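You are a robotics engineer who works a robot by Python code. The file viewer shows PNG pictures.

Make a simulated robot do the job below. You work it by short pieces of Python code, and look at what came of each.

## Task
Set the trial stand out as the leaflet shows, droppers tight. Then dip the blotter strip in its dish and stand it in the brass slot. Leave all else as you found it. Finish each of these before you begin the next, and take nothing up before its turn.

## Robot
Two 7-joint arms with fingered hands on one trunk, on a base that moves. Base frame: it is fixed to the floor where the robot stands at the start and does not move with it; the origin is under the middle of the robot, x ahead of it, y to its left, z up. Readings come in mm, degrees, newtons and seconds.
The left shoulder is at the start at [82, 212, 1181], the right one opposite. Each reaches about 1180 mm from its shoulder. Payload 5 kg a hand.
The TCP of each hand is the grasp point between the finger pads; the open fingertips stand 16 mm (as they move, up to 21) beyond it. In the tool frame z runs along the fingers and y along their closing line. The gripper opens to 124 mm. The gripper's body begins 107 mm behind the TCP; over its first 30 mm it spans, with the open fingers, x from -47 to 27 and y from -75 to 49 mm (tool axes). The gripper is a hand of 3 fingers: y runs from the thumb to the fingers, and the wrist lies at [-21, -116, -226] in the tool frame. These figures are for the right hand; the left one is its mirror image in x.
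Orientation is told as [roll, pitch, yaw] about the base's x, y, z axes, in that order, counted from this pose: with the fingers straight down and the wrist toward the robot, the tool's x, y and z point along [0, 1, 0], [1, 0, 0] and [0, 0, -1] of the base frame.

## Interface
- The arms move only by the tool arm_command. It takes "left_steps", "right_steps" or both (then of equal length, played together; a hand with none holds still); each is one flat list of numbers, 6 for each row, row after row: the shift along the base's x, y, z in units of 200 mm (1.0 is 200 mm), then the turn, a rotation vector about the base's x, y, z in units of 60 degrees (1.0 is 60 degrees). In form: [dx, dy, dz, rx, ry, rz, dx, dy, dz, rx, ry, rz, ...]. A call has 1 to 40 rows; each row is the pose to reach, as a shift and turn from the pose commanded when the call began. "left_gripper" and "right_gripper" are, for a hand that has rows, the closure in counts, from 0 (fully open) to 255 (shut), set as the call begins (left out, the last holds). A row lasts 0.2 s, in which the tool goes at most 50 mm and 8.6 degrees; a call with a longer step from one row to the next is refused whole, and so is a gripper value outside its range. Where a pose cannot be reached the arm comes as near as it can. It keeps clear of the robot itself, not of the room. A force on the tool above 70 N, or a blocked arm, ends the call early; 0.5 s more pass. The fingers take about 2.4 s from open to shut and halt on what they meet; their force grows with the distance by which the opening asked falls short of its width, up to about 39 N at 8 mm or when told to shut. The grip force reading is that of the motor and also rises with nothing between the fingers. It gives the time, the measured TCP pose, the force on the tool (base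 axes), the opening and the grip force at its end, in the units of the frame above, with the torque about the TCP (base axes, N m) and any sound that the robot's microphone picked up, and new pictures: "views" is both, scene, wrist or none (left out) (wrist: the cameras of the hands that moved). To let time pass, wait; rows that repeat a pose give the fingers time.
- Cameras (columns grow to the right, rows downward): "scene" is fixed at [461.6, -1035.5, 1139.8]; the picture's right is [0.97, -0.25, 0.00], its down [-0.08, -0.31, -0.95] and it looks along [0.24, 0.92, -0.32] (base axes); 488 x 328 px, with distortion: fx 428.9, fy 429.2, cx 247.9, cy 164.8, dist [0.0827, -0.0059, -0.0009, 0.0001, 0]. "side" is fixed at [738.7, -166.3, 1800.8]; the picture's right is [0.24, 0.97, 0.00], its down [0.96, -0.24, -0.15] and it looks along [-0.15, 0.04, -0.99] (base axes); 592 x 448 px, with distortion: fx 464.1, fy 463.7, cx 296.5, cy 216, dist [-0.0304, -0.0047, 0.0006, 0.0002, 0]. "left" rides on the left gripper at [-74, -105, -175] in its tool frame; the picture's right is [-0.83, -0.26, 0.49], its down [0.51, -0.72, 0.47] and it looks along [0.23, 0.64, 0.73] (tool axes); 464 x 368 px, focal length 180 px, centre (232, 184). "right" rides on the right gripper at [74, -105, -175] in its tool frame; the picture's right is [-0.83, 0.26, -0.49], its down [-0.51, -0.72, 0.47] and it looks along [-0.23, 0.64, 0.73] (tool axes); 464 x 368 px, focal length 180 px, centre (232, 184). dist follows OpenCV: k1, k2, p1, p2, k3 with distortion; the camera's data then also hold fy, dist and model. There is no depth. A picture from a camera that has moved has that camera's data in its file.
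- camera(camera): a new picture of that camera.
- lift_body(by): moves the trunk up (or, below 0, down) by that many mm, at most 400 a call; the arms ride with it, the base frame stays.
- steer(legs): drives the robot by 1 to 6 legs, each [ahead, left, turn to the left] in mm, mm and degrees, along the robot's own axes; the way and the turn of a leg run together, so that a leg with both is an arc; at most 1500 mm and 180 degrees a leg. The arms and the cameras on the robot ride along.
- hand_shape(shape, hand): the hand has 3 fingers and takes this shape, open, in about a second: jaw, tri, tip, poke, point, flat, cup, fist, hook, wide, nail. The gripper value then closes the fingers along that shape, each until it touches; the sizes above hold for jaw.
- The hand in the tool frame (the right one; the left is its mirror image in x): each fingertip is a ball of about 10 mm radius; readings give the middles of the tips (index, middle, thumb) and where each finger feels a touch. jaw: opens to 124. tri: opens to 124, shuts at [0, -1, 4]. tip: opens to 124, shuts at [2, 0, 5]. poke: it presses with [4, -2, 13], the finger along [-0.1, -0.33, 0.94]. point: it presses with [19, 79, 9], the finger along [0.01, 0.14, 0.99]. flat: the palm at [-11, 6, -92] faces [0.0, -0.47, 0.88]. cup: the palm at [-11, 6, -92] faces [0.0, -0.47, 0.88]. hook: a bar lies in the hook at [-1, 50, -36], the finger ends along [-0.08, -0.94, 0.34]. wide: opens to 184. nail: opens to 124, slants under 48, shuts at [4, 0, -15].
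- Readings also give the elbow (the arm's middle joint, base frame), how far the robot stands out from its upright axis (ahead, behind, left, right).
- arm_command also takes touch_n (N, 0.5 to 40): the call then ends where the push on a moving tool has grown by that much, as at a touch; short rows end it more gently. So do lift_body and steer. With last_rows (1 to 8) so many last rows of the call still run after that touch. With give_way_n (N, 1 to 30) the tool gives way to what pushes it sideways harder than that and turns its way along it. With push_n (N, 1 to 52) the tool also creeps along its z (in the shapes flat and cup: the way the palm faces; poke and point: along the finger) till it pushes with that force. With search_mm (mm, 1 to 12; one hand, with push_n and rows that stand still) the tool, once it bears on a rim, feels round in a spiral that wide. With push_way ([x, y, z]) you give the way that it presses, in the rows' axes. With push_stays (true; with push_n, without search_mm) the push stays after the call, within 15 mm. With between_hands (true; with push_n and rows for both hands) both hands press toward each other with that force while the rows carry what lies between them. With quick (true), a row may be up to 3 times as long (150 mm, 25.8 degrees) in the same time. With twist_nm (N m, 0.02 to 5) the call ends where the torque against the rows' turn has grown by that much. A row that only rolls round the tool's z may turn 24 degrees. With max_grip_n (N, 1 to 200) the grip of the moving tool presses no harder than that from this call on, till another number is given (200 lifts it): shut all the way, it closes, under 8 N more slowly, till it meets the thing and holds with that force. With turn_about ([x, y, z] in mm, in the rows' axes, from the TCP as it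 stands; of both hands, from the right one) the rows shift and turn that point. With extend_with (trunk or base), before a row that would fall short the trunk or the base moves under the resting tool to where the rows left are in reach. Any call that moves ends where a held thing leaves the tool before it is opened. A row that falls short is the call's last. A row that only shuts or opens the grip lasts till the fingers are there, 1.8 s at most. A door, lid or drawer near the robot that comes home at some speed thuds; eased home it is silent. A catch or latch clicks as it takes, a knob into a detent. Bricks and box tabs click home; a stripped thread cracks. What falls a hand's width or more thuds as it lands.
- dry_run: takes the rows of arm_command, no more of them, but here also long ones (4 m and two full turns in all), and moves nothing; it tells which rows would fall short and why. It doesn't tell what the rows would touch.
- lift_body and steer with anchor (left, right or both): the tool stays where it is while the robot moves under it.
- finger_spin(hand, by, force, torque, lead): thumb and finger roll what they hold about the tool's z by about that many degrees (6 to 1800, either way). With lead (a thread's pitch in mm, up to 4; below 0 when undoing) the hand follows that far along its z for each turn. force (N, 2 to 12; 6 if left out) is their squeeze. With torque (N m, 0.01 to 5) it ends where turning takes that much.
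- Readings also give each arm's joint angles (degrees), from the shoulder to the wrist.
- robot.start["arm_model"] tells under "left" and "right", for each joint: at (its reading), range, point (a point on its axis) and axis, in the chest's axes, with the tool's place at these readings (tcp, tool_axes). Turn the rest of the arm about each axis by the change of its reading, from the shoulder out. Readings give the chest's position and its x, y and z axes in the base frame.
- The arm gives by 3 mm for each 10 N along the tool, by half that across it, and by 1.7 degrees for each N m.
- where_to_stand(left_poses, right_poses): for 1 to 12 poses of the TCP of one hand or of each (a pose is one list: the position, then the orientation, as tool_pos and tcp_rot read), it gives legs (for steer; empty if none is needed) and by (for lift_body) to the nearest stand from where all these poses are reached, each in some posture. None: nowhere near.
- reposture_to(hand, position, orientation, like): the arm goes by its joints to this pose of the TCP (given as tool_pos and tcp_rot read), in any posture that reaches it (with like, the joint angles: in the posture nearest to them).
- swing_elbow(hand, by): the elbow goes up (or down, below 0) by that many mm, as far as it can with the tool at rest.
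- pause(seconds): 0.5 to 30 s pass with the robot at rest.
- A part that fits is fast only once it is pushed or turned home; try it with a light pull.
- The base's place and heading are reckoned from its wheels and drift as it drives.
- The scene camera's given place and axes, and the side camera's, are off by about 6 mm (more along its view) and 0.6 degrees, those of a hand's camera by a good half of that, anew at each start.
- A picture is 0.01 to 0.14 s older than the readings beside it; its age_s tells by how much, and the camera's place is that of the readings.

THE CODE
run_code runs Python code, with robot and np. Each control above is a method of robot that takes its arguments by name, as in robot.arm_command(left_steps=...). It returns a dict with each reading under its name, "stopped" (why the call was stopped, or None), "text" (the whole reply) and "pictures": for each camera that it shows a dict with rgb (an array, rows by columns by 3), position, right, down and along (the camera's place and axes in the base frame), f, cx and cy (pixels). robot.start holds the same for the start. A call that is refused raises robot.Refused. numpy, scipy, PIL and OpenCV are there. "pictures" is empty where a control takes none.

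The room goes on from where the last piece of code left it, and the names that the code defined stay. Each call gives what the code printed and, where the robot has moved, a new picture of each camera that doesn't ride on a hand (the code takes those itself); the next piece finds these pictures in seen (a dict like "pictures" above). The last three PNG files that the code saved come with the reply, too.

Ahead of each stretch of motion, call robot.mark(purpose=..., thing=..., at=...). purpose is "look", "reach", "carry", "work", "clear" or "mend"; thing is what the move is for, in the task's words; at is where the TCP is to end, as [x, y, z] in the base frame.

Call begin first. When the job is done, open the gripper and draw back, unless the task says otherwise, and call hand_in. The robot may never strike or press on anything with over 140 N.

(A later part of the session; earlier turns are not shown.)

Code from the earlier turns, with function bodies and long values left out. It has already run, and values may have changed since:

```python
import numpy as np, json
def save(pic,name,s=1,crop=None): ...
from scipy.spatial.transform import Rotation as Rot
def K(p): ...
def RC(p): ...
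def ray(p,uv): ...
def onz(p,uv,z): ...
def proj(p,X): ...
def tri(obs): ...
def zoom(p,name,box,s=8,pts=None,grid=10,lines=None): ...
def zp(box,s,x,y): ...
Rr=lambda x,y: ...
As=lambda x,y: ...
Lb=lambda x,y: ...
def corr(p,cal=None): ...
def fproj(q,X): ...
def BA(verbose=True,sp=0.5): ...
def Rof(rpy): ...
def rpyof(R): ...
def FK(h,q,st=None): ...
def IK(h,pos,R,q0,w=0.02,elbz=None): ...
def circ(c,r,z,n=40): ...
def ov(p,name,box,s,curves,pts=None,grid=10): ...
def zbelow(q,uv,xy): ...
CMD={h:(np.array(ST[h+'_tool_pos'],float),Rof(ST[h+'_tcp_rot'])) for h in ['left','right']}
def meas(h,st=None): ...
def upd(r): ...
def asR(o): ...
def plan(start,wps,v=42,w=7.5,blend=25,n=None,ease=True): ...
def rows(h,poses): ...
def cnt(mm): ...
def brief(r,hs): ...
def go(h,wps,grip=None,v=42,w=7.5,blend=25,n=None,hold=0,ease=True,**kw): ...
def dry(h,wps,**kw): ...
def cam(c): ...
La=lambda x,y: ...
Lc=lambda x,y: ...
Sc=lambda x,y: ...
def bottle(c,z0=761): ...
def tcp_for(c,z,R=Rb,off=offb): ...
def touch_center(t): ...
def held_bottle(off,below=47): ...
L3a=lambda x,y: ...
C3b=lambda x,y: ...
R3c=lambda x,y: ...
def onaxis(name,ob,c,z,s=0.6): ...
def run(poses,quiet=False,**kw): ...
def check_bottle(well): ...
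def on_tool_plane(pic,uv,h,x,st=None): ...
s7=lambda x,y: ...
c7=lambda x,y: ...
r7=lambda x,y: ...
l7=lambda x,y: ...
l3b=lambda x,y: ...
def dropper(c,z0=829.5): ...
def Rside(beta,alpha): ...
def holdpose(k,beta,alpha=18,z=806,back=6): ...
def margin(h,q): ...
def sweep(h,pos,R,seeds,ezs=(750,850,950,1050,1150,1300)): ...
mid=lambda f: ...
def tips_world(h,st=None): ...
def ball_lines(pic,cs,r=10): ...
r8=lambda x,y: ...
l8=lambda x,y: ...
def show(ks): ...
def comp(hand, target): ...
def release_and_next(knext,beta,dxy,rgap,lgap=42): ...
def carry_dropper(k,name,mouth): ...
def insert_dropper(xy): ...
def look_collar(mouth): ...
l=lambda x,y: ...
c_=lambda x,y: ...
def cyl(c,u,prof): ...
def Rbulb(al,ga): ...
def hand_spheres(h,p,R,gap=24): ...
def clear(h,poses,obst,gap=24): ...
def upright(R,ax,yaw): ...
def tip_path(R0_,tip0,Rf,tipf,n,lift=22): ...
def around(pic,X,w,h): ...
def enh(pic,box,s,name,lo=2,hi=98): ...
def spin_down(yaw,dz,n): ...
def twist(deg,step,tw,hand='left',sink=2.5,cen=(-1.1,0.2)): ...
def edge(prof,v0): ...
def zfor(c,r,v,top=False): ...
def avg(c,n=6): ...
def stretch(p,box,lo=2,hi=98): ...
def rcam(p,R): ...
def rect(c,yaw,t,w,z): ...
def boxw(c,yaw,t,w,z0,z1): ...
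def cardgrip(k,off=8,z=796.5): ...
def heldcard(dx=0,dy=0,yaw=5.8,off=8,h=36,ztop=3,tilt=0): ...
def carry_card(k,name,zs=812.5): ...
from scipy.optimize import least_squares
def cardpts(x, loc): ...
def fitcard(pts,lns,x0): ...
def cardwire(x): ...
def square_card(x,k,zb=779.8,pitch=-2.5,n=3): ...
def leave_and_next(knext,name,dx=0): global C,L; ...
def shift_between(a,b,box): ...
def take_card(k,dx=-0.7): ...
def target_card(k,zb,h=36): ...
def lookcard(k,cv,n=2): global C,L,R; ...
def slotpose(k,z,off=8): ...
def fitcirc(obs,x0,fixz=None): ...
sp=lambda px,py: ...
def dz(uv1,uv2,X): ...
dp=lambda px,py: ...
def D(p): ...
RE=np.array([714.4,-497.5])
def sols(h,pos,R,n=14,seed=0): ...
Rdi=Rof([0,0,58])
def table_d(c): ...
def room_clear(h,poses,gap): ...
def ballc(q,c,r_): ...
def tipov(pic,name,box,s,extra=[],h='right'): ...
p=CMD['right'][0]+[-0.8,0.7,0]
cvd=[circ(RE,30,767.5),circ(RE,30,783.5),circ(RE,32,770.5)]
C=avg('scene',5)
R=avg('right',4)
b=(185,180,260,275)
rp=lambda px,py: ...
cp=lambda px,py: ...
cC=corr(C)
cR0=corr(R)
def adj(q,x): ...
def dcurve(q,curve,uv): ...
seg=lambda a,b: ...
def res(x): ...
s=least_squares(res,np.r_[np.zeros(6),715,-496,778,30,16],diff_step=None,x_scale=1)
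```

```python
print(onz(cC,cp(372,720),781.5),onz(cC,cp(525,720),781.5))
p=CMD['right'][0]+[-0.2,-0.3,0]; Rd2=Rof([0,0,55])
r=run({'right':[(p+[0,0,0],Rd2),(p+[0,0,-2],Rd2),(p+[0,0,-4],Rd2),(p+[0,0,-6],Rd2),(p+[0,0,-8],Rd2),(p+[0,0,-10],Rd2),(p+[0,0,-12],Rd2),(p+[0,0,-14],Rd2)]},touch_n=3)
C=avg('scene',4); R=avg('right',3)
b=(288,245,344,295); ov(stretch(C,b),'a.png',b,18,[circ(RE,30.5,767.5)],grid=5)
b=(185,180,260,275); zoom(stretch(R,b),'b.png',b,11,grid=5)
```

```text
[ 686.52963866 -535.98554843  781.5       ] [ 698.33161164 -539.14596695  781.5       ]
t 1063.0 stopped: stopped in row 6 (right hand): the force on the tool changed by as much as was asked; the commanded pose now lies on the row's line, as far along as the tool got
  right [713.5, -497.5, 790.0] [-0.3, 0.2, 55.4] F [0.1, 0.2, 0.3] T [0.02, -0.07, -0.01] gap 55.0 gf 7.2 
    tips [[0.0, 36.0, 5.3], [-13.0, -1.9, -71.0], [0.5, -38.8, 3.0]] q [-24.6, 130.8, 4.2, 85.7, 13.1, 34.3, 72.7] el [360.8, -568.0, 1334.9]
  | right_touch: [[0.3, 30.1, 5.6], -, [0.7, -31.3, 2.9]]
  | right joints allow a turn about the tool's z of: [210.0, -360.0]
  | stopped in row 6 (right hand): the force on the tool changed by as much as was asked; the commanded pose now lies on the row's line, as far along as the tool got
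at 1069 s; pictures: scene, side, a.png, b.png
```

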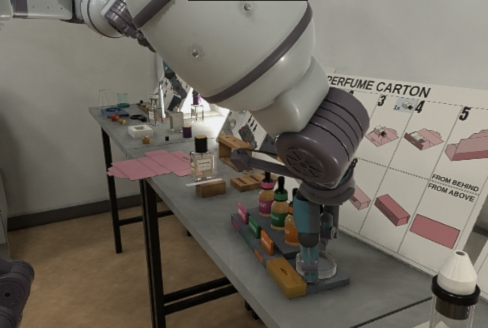

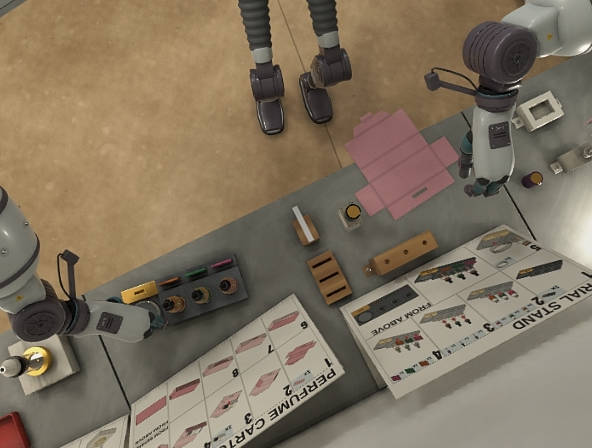

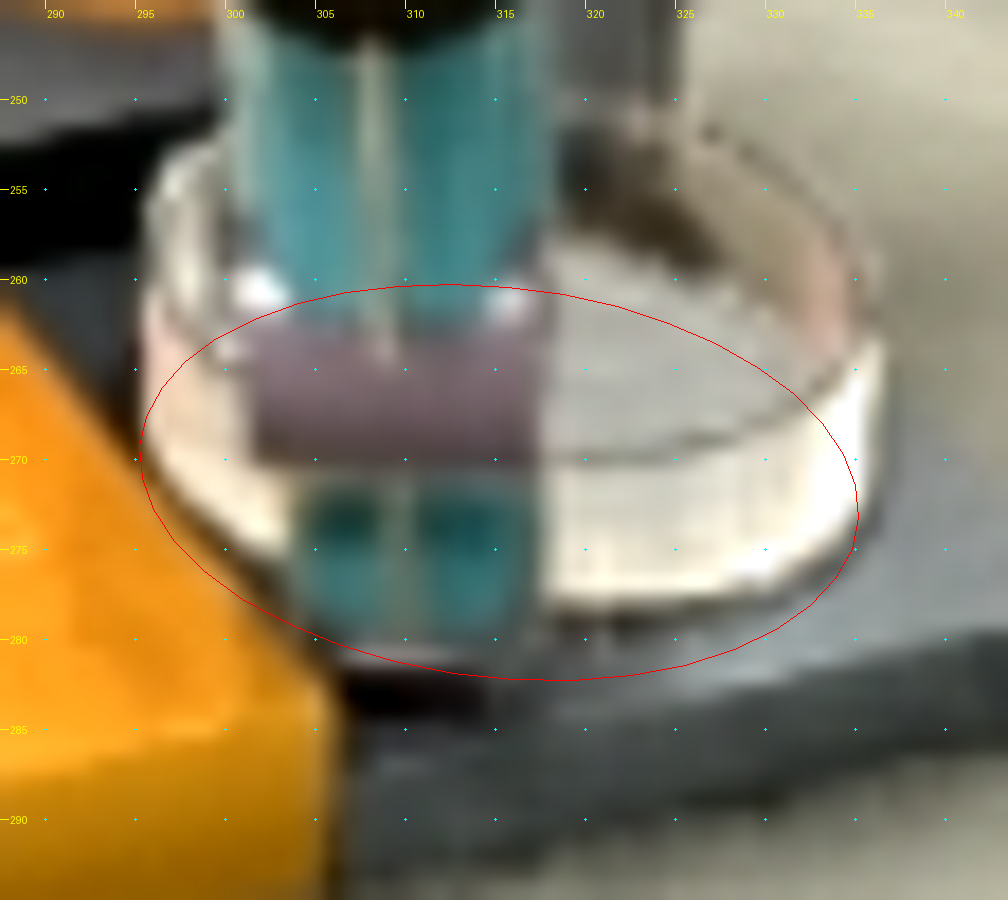

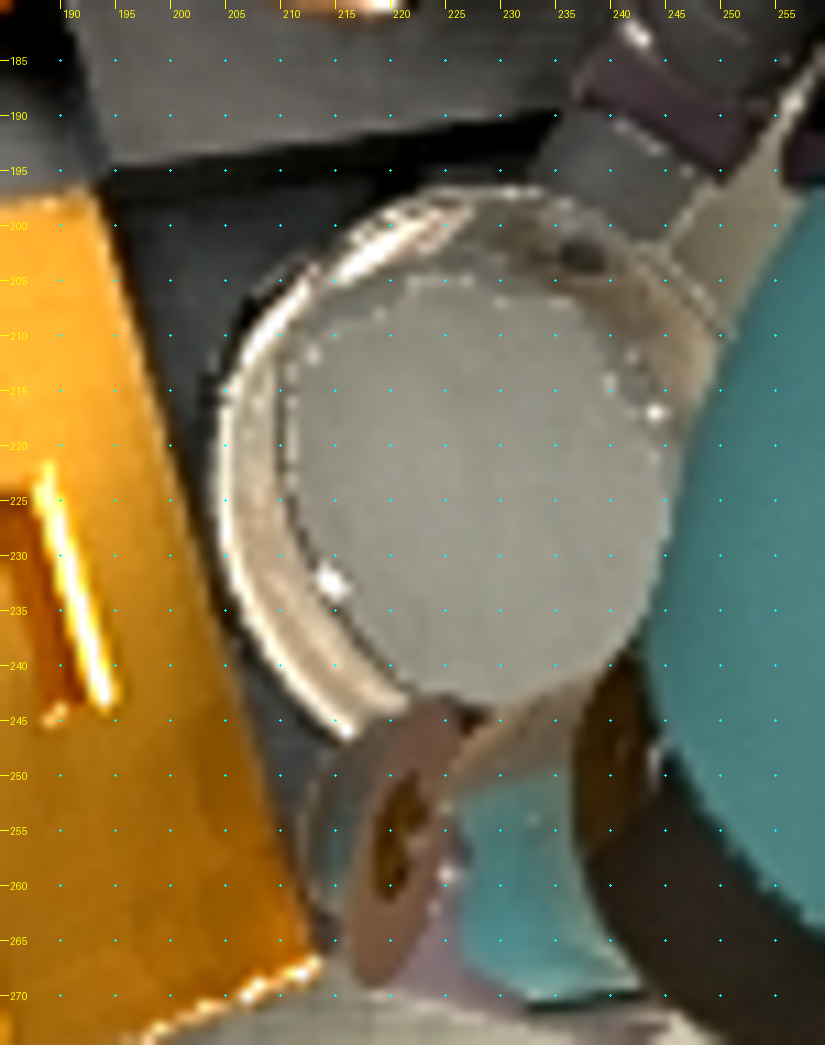

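```python
print(CMD['right'][0])
p=CMD['right'][0]+[0.7,0.1,0]; Rd2=Rof([0,0,56.7])
r=run({'right':[(p+[0,0,0.5],Rd2)]+[(p+[0,0,-1.5*i],Rd2) for i in range(1,8)]},touch_n=3)
C=avg('scene',4); R=avg('right',3)
b=(288,245,344,295); ov(stretch(C,b),'a.png',b,18,[circ(RE,30.5,767.5)],grid=5)
b=(185,180,260,275); zoom(stretch(R,b),'b.png',b,11,grid=5)
```

```text
[ 714.62  -498.105  790.   ]
t 1074.4 stopped: stopped in row 4 (right hand): the force on the tool changed by as much as was asked; the commanded pose now lies on the row's line, as far along as the tool got
  right [715.6, -497.0, 790.2] [-0.4, 0.1, 56.9] F [-0.2, -0.2, -0.5] T [0.02, -0.03, 0.03] gap 54.1 gf 6.3 
    tips [[0.0, 36.0, 5.3], [-13.0, -1.9, -71.0], [-0.1, -39.1, 4.8]] q [-25.1, 131.0, 4.7, 84.8, 12.7, 35.6, 72.0] el [364.9, -570.8, 1333.0]
  | right_touch: [[0.1, 29.9, 5.2], -, [0.6, -31.0, 3.5]]
  | right joints allow a turn about the tool's z of: [210.0, -360.0]
  | stopped in row 4 (right hand): the force on the tool changed by as much as was asked; the commanded pose now lies on the row's line, as far along as the tool got
at 1080 s; pictures: scene, side, a.png, b.png
```

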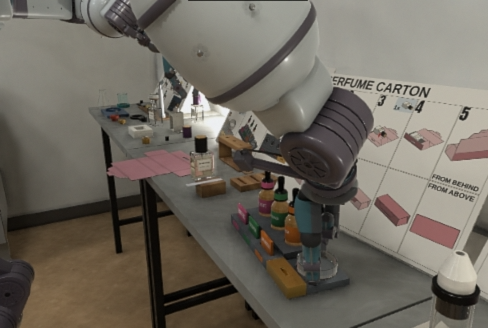

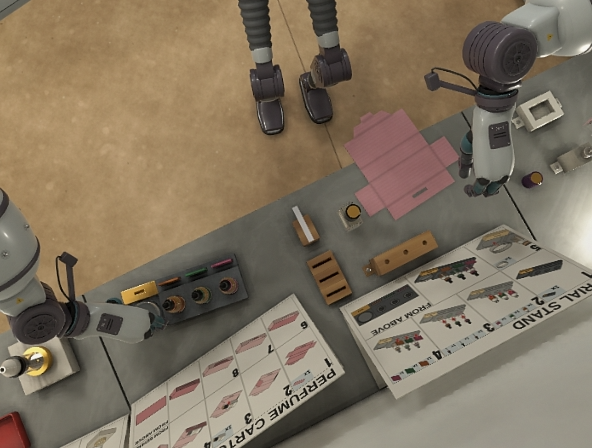

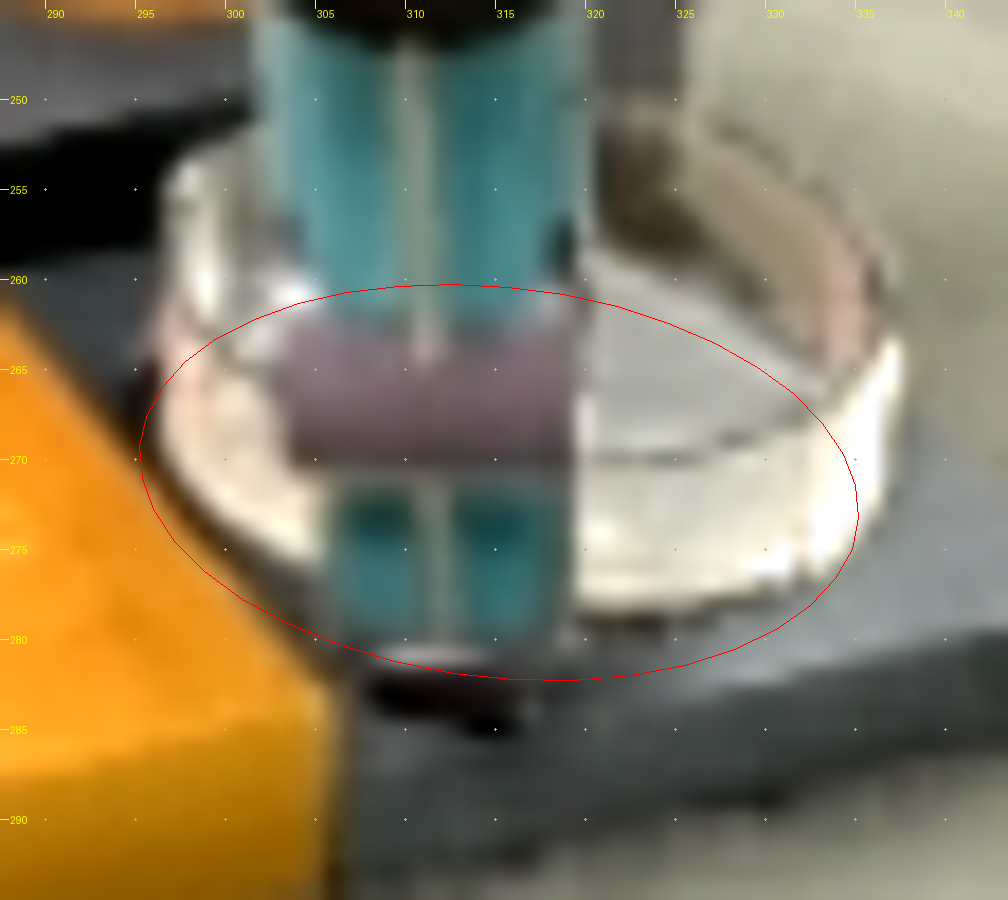

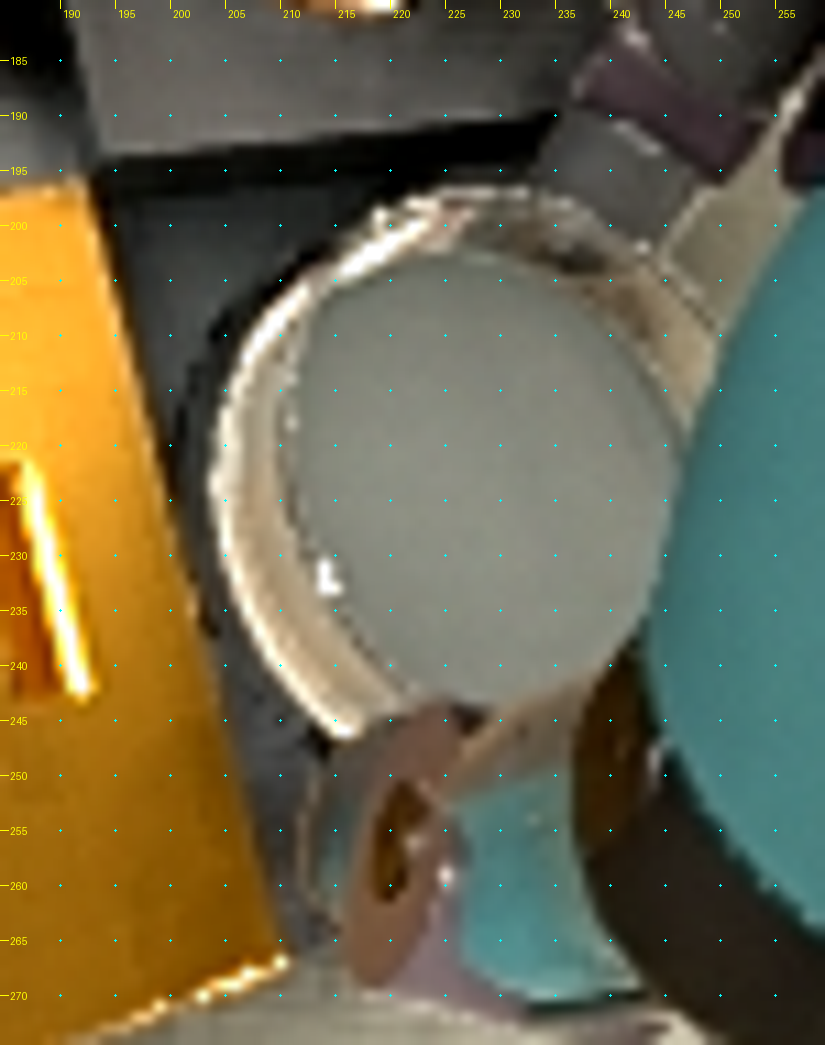

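```python
def ft(h,n=8):
    F=[];T=[]
    for i in range(n):
        r=upd(robot.pause(seconds=0.5)) if i==0 else robot.camera(camera='left')
        if h+'_torque' not in r: r=upd(robot.pause(seconds=0.5))
        F.append(r[h+'_wrist_force']); T.append(r[h+'_torque'])
    return np.mean(F,0),np.mean(T,0),r
F0,T0,_=ft('right',4); print(F0.round(2),T0.round(3))
p,Rn=CMD['right']
r=run({'right':[(p+[0,0,-1.7],Rn)]})
F1,T1,r=ft('right',6); print(F1.round(2),T1.round(3),r.get('right_touch'))
dF=F1-F0; dT=T1-T0; print('contact offset',(np.cross(dF,dT)/(dF@dF)*1000).round(0))
```

```text
[-0.07 -0.05  0.58] [ 0.018 -0.017  0.008]
t 1091.2 stopped: None
  right [715.6, -497.0, 790.1] [-0.4, 0.1, 56.9] F [-0.4, -0.1, 2.9] T [0.06, -0.03, 0.0] gap 54.3 gf 7.2 
    tips [[0.0, 36.0, 5.3], [-13.0, -1.9, -71.0], [0.1, -39.3, 3.8]] q [-25.2, 130.9, 4.7, 84.8, 12.7, 35.6, 72.0] el [362.7, -573.0, 1332.3]
  | right_touch: [[1.4, 32.6, 8.0], -, [0.1, -29.8, 2.2]]
  | right joints allow a turn about the tool's z of: [210.0, -360.0]
[ 0.22 -0.32  2.18] [ 0.088 -0.058 -0.012] [[1.1, 32.0, 8.6], None, [1.3, -30.6, 4.2]]
contact offset [26. 44.  3.]
at 1102 s; pictures: scene, side
```

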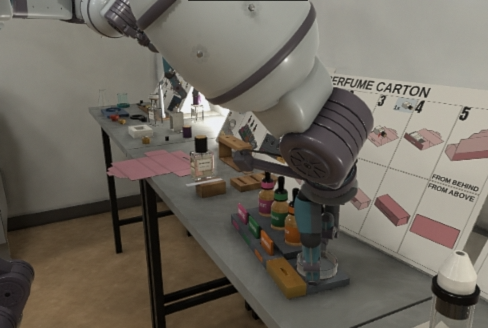

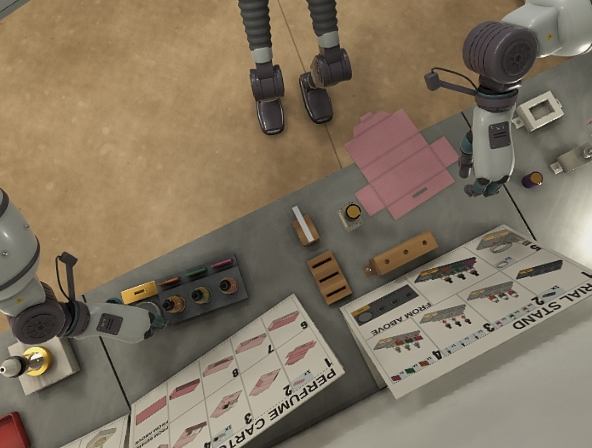

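```python
C=avg('scene',5); R=avg('right',5)
b=(288,245,344,295); zoom(stretch(C,b),'a.png',b,18,grid=5)
b=(190,190,230,256); zoom(stretch(R,b,1,45),'b.png',b,16,grid=5)
b=(185,180,260,275); zoom(stretch(R,b),'c.png',b,11,grid=5)
```

```text
at 1113 s; pictures: a.png, b.png, c.png
```

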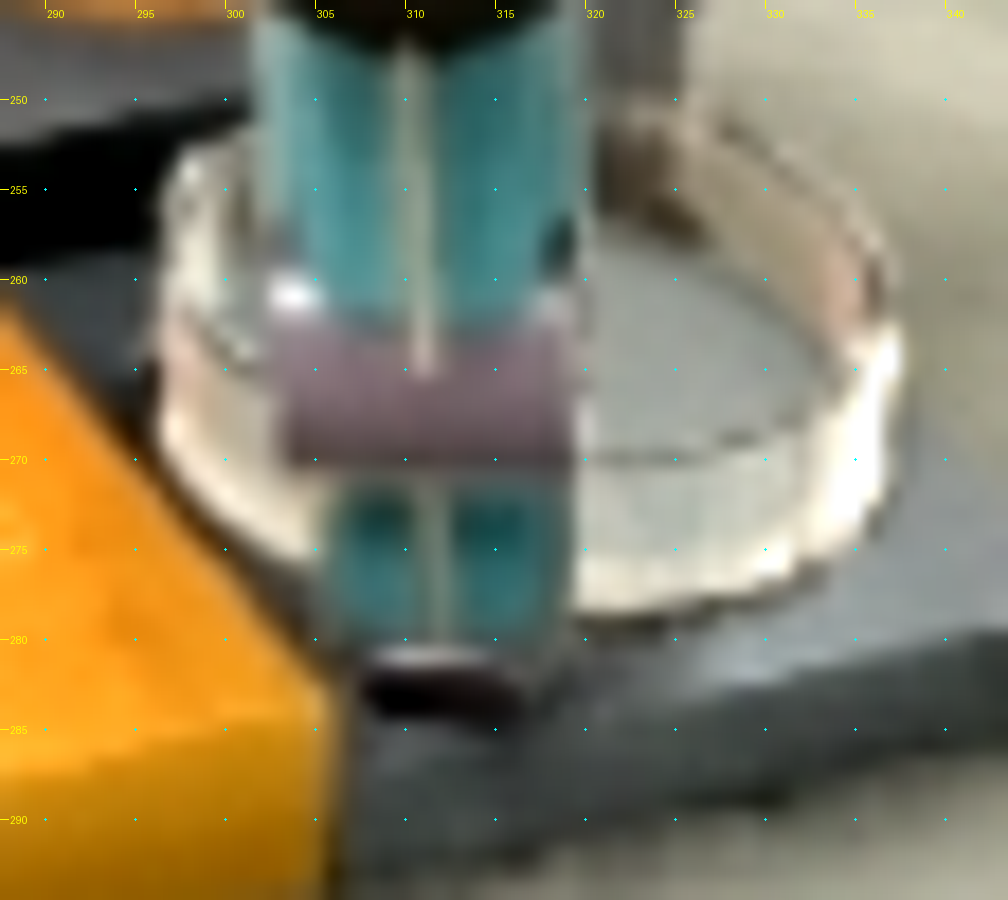

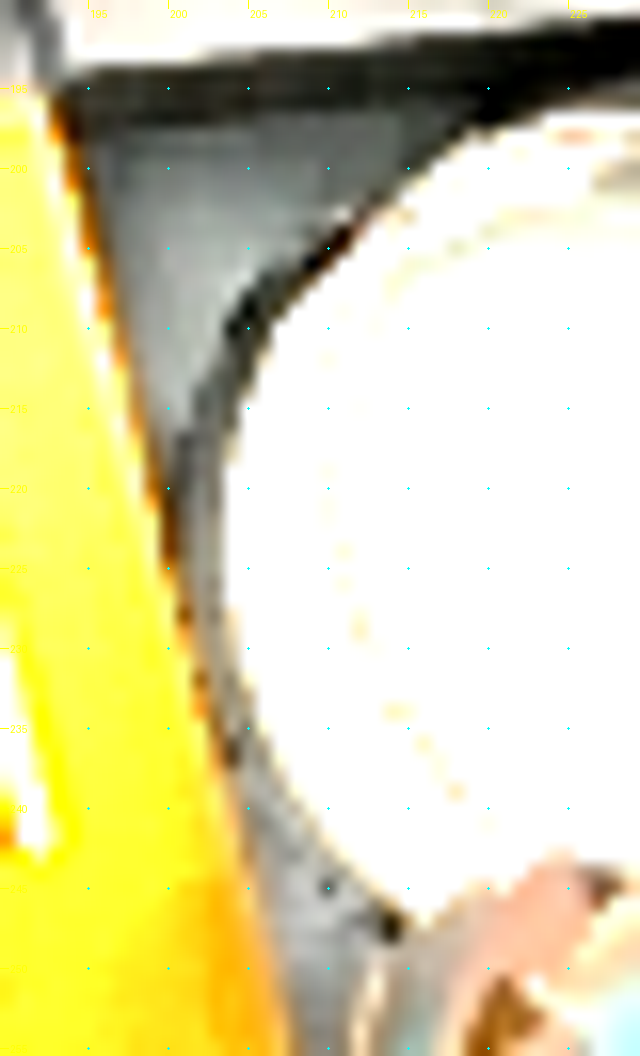

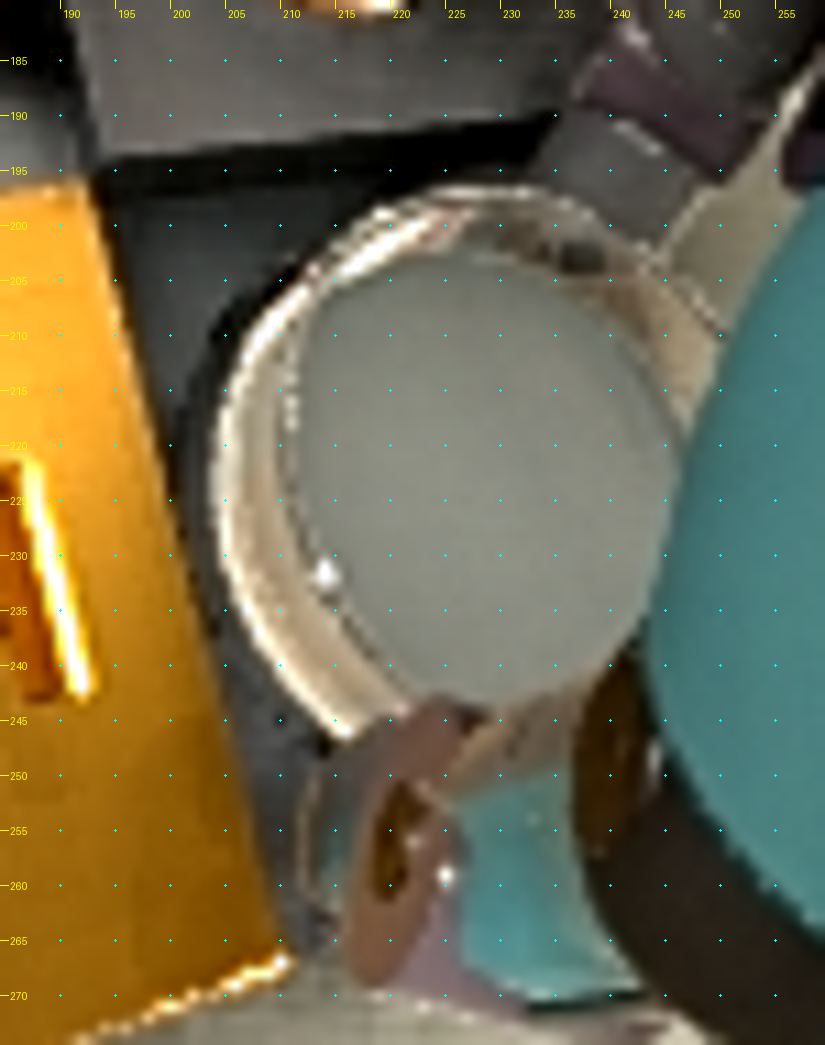

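```python
cC=corr(C); cR0=corr(R); bp=lambda px,py:np.array((190+px/16-.5,190+py/16-.5))
def res(x):
    q=adj(cR0,x[:6]); dc=x[6:8]; zb=x[8]; rr=x[9]; hh=x[10]; o=[]
    o+=list(proj(q,[675.3,-461.4,777.3])[0]-rp(88,182))+list(proj(q,[682.2,-538.3,777.4])[0]-rp(287,960))
    o+=[dcurve(q,seg([670,-461.4,783.3],[750,-455,783.3]),rp(*a)) for a in [(105,160),(555,113)]]
    o+=[dcurve(q,circ(RE,32.1,770.5,720),bp(*a)) for a in [(172,470),(200,378),(225,318),(265,272),(325,228),(228,760),(325,890),(385,935)]]
    o+=[dcurve(q,circ(dc,rr,zb,720),rp(*a)) for a in [(210,490),(223,400),(253,333),(230,600),(280,684),(345,740)]]
    o+=[dcurve(q,circ(dc,rr-.8,zb+hh,720),rp(*a)) for a in [(286,425),(284,490),(308,570),(352,640),(405,692),(530,192),(470,189),(710,302)]]
    o+=[dcurve(cC,circ(dc,rr,zb,720),cp(px,py+90)) for px,py in [(620,626),(800,582),(220,510),(161,420),(893,480)]]
    o+=[dcurve(cC,circ(dc,rr-.8,zb+hh,720),cp(px,py+90)) for px,py in [(650,459),(760,437),(820,195),(730,130),(195,160),(225,350)]]
    return np.r_[o,x[:3]/2,x[3:6]/0.6]
s=least_squares(res,np.r_[np.zeros(6),715,-496,773,30,16]); np.set_printoptions(suppress=True); print(s.x.round(2)); print(s.fun.round(1))
```

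```text
[  -0.23    1.1    -1.64   -0.04   -0.25    0.27  716.19 -498.61  773.4
   31.29   15.27]
[-0.5  0.1 -0.5 -0.9  0.5 -0.3  0.4  0.3  0.6  0.4  0.1  0.1  0.1 -0.2
  0.1 -0.2 -0.2  0.5  0.3 -0.3 -0.8 -0.   0.2  0.1 -0.1  0.2  0.1  0.6
 -0.  -0.1 -0.2 -0.1 -0.1  0.2  0.2 -0.9 -0.2  0.5  0.2 -0.1  0.5 -0.8
 -0.1 -0.4  0.5]
at 1113 s; pictures: none, as the robot has not moved
```

```python
p,Rn=CMD['right']
r=run({'right':[(p+[-0.3,0.2,1.6],Rn),(p+[-1.2,0.8,1.6],Rn)]})
C=avg('scene',4); R=avg('right',4)
b=(288,245,344,295); ov(stretch(C,b),'a.png',b,18,[circ(RE,31.2,773.2),circ(RE,30.5,788.5)],grid=5)
b=(190,190,230,256); zoom(stretch(R,b,1,45),'b.png',b,16,grid=5)
```

```text
t 1117.4 stopped: None
  right [714.3, -497.0, 789.4] [-0.2, 0.1, 56.8] F [1.7, -2.9, 0.2] T [0.04, -0.02, -0.11] gap 54.3 gf 6.9 
    tips [[0.0, 36.0, 5.3], [-13.0, -1.9, -71.0], [0.1, -39.3, 3.8]] q [-24.9, 130.9, 4.5, 85.2, 12.7, 35.3, 72.0] el [362.2, -573.0, 1334.1]
  | right_touch: [[1.3, 33.0, 4.6], -, [0.5, -31.0, 2.7]]
  | right joints allow a turn about the tool's z of: [210.0, -360.0]
at 1124 s; pictures: scene, side, a.png, b.png
```

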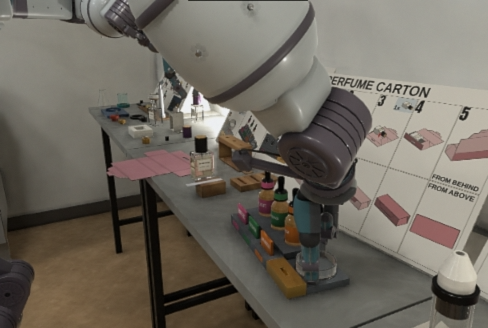

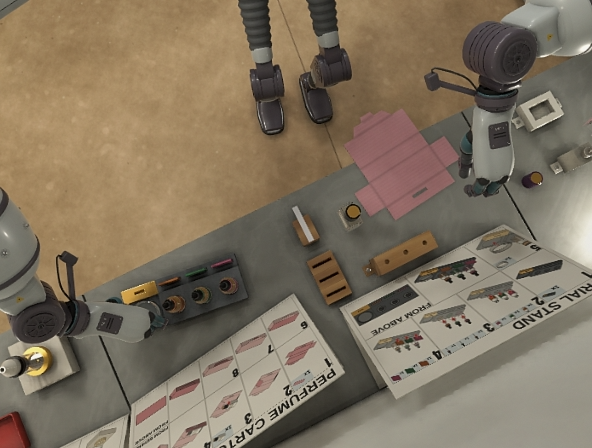

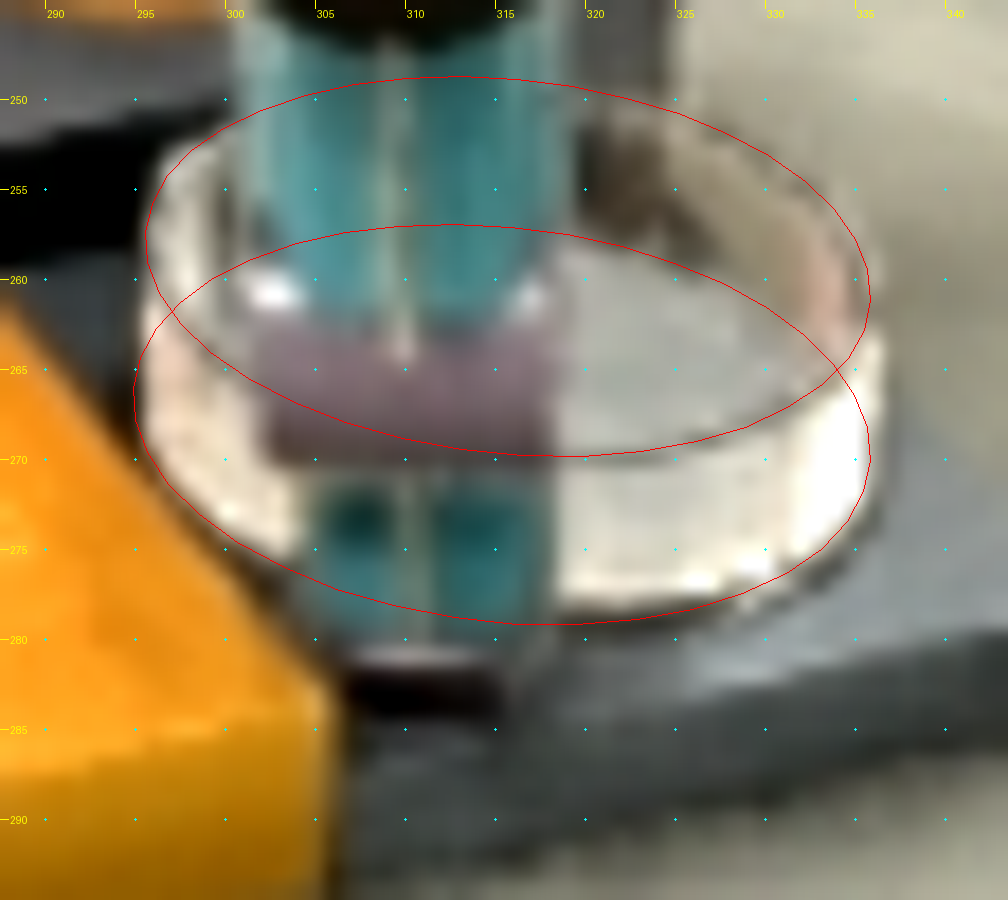

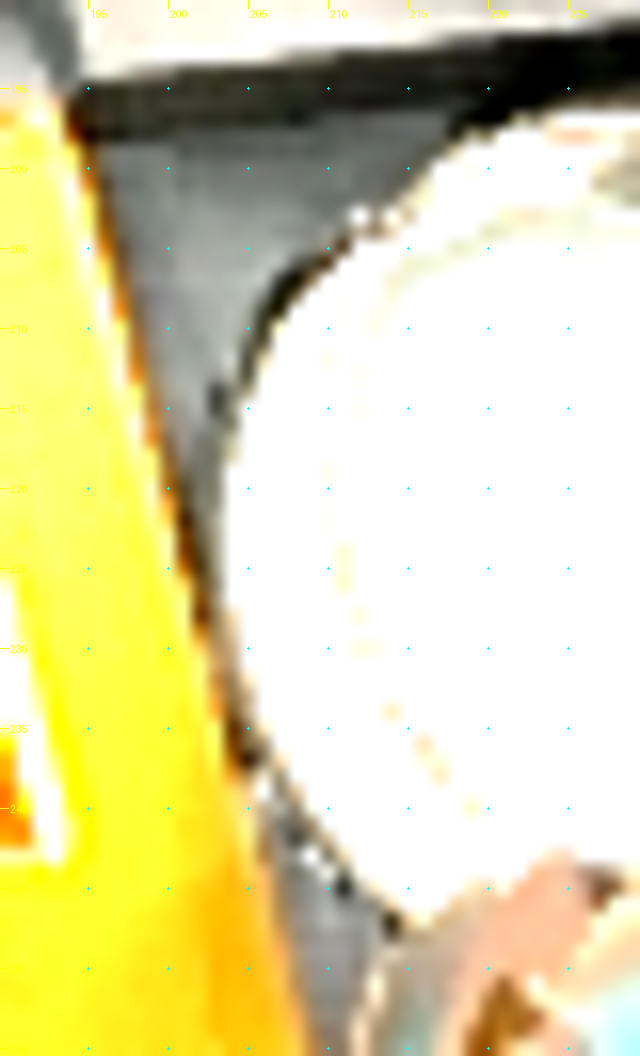

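```python
p,Rn=CMD['right']; Rd3=Rof([0,0,49.7])
r=run({'right':[(p+[0,-0.4,1.8],Rof([0,0,56.2])),(p+[0,-0.3,2.8],Rof([0,0,54])),(p+[-0.2,0,2.8],Rd3)]},touch_n=5)
C=avg('scene',4); R=avg('right',4)
b=(288,245,344,295); ov(stretch(C,b),'a.png',b,18,[circ(RE,31.2,776),circ(RE,30.5,791.3)],grid=5)
b=(185,180,260,275); zoom(stretch(R,b,1,80),'c.png',b,11,grid=5)
```

```text
t 1129.2 stopped: None
  right [714.0, -497.8, 791.9] [0.0, 0.5, 50.2] F [0.1, -0.8, -0.6] T [0.0, -0.05, -0.02] gap 54.3 gf 7.2 
    tips [[0.0, 36.0, 5.3], [-13.0, -1.9, -71.0], [0.1, -39.3, 3.8]] q [-22.9, 130.9, 2.8, 88.0, 14.8, 30.0, 75.5] el [358.2, -572.5, 1342.6]
  | right_touch: [[-1.2, 29.0, 4.4], -, [0.9, -32.0, 4.6]]
  | right joints allow a turn about the tool's z of: [210.0, -360.0]
at 1136 s; pictures: scene, side, a.png, c.png
```

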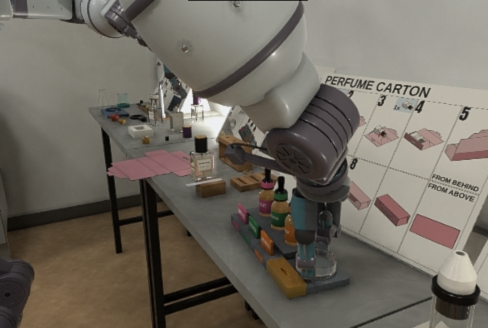

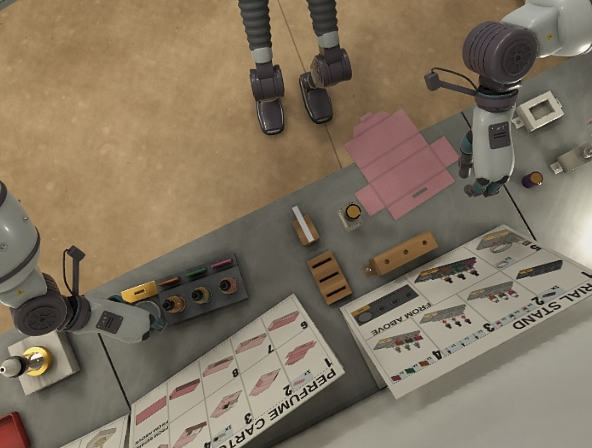

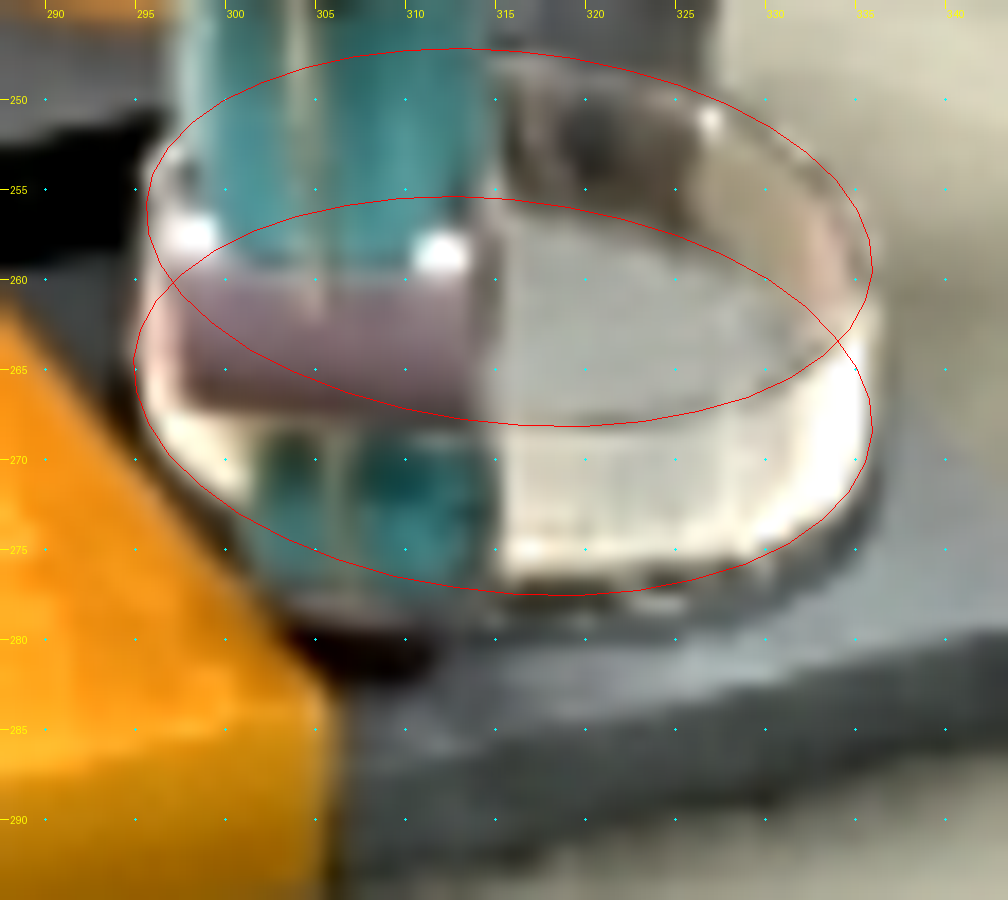

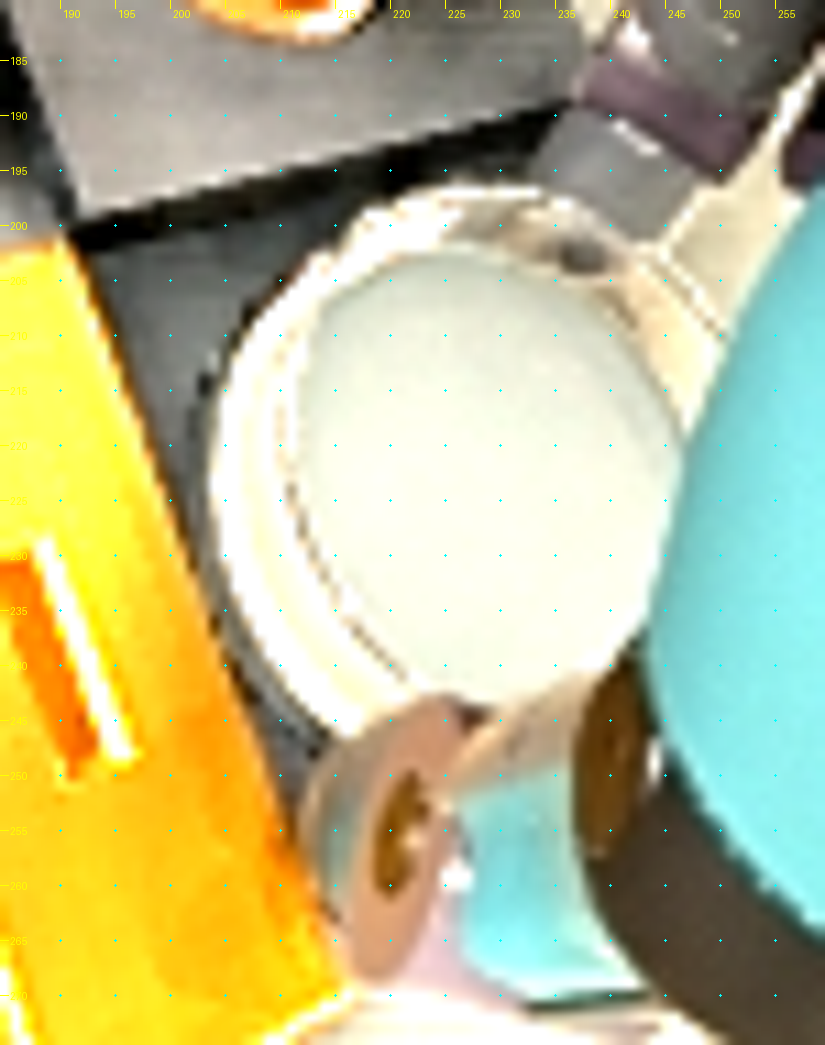

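```python
p,Rn=CMD['right']
robot.mark(purpose='clear',thing='dish',at=(p+[0,0,35]).tolist())
r=run({'right':[(p,Rn),(p+[0,0,1],Rn),(p+[0,0,8],Rn),(p+[0,-1,22],Rn),(p+[0,-3,35],Rn)]},right_gripper=cnt(64))
C=avg('scene',4); R=avg('right',3)
b=(288,240,344,295); ov(stretch(C,b),'a.png',b,17,[circ(RE,31.2,767.5),circ(RE,30.5,783)],grid=5)
b=(175,185,265,285); zoom(stretch(R,b,1,90),'c.png',b,10,grid=5)
```

```text
t 1138.7 stopped: None
  right [713.6, -499.5, 826.5] [-0.1, 0.5, 50.2] F [-0.5, 0.1, 0.1] T [-0.02, 0.0, -0.01] gap 64.7 gf 0.1 
    tips [[-0.3, 41.5, 4.9], [-13.1, -5.0, -56.3], [-0.2, -43.3, 3.3]] q [-18.1, 131.9, -0.2, 89.3, 14.3, 31.6, 77.3] el [344.2, -568.5, 1368.0]
  | right joints allow a turn about the tool's z of: [210.0, -360.0]
at 1144 s; pictures: scene, side, a.png, c.png
```

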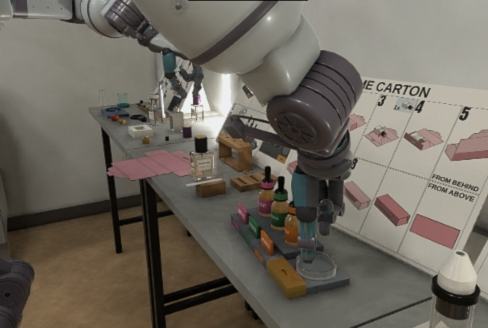

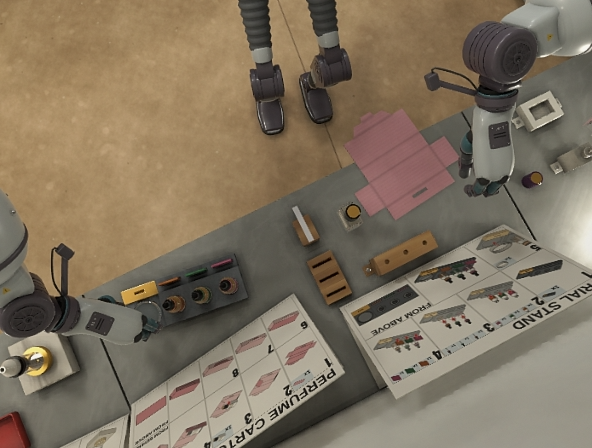

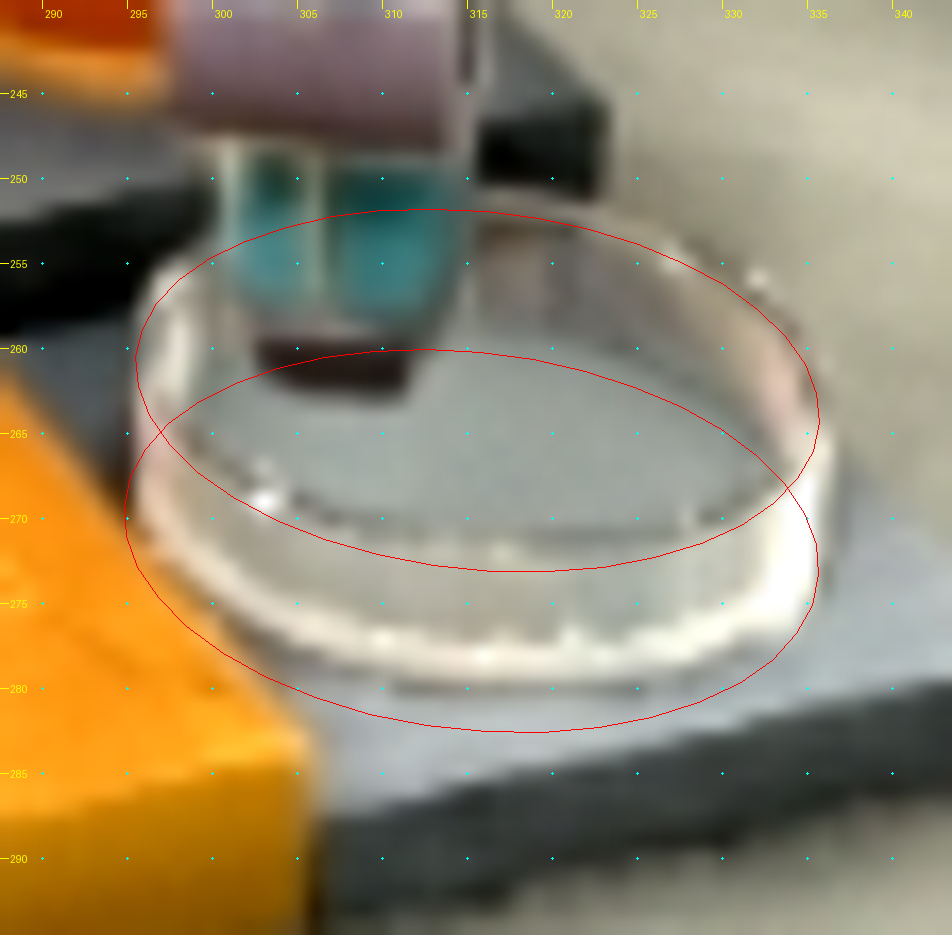

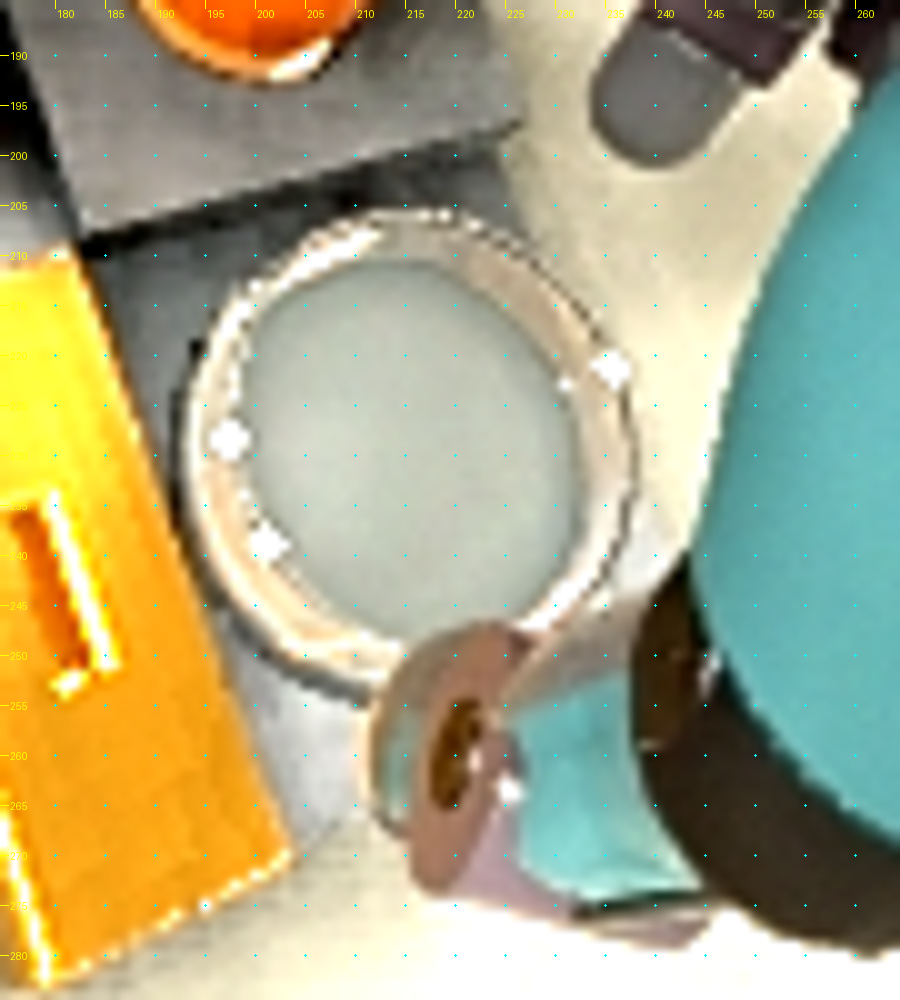

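```python
C=avg('scene',6); R=avg('right',5); S=avg('side',4)
b=(290,245,342,287); zoom(stretch(C,b),'a.png',b,20,grid=5)
b=(186,198,244,260); zoom(stretch(R,b,1,97),'b.png',b,16,grid=5)
b=(124,290,168,334); zoom(stretch(S,b,1,85),'c.png',b,20,grid=5)
```

```text
at 1159 s; pictures: a.png, b.png, c.png
```

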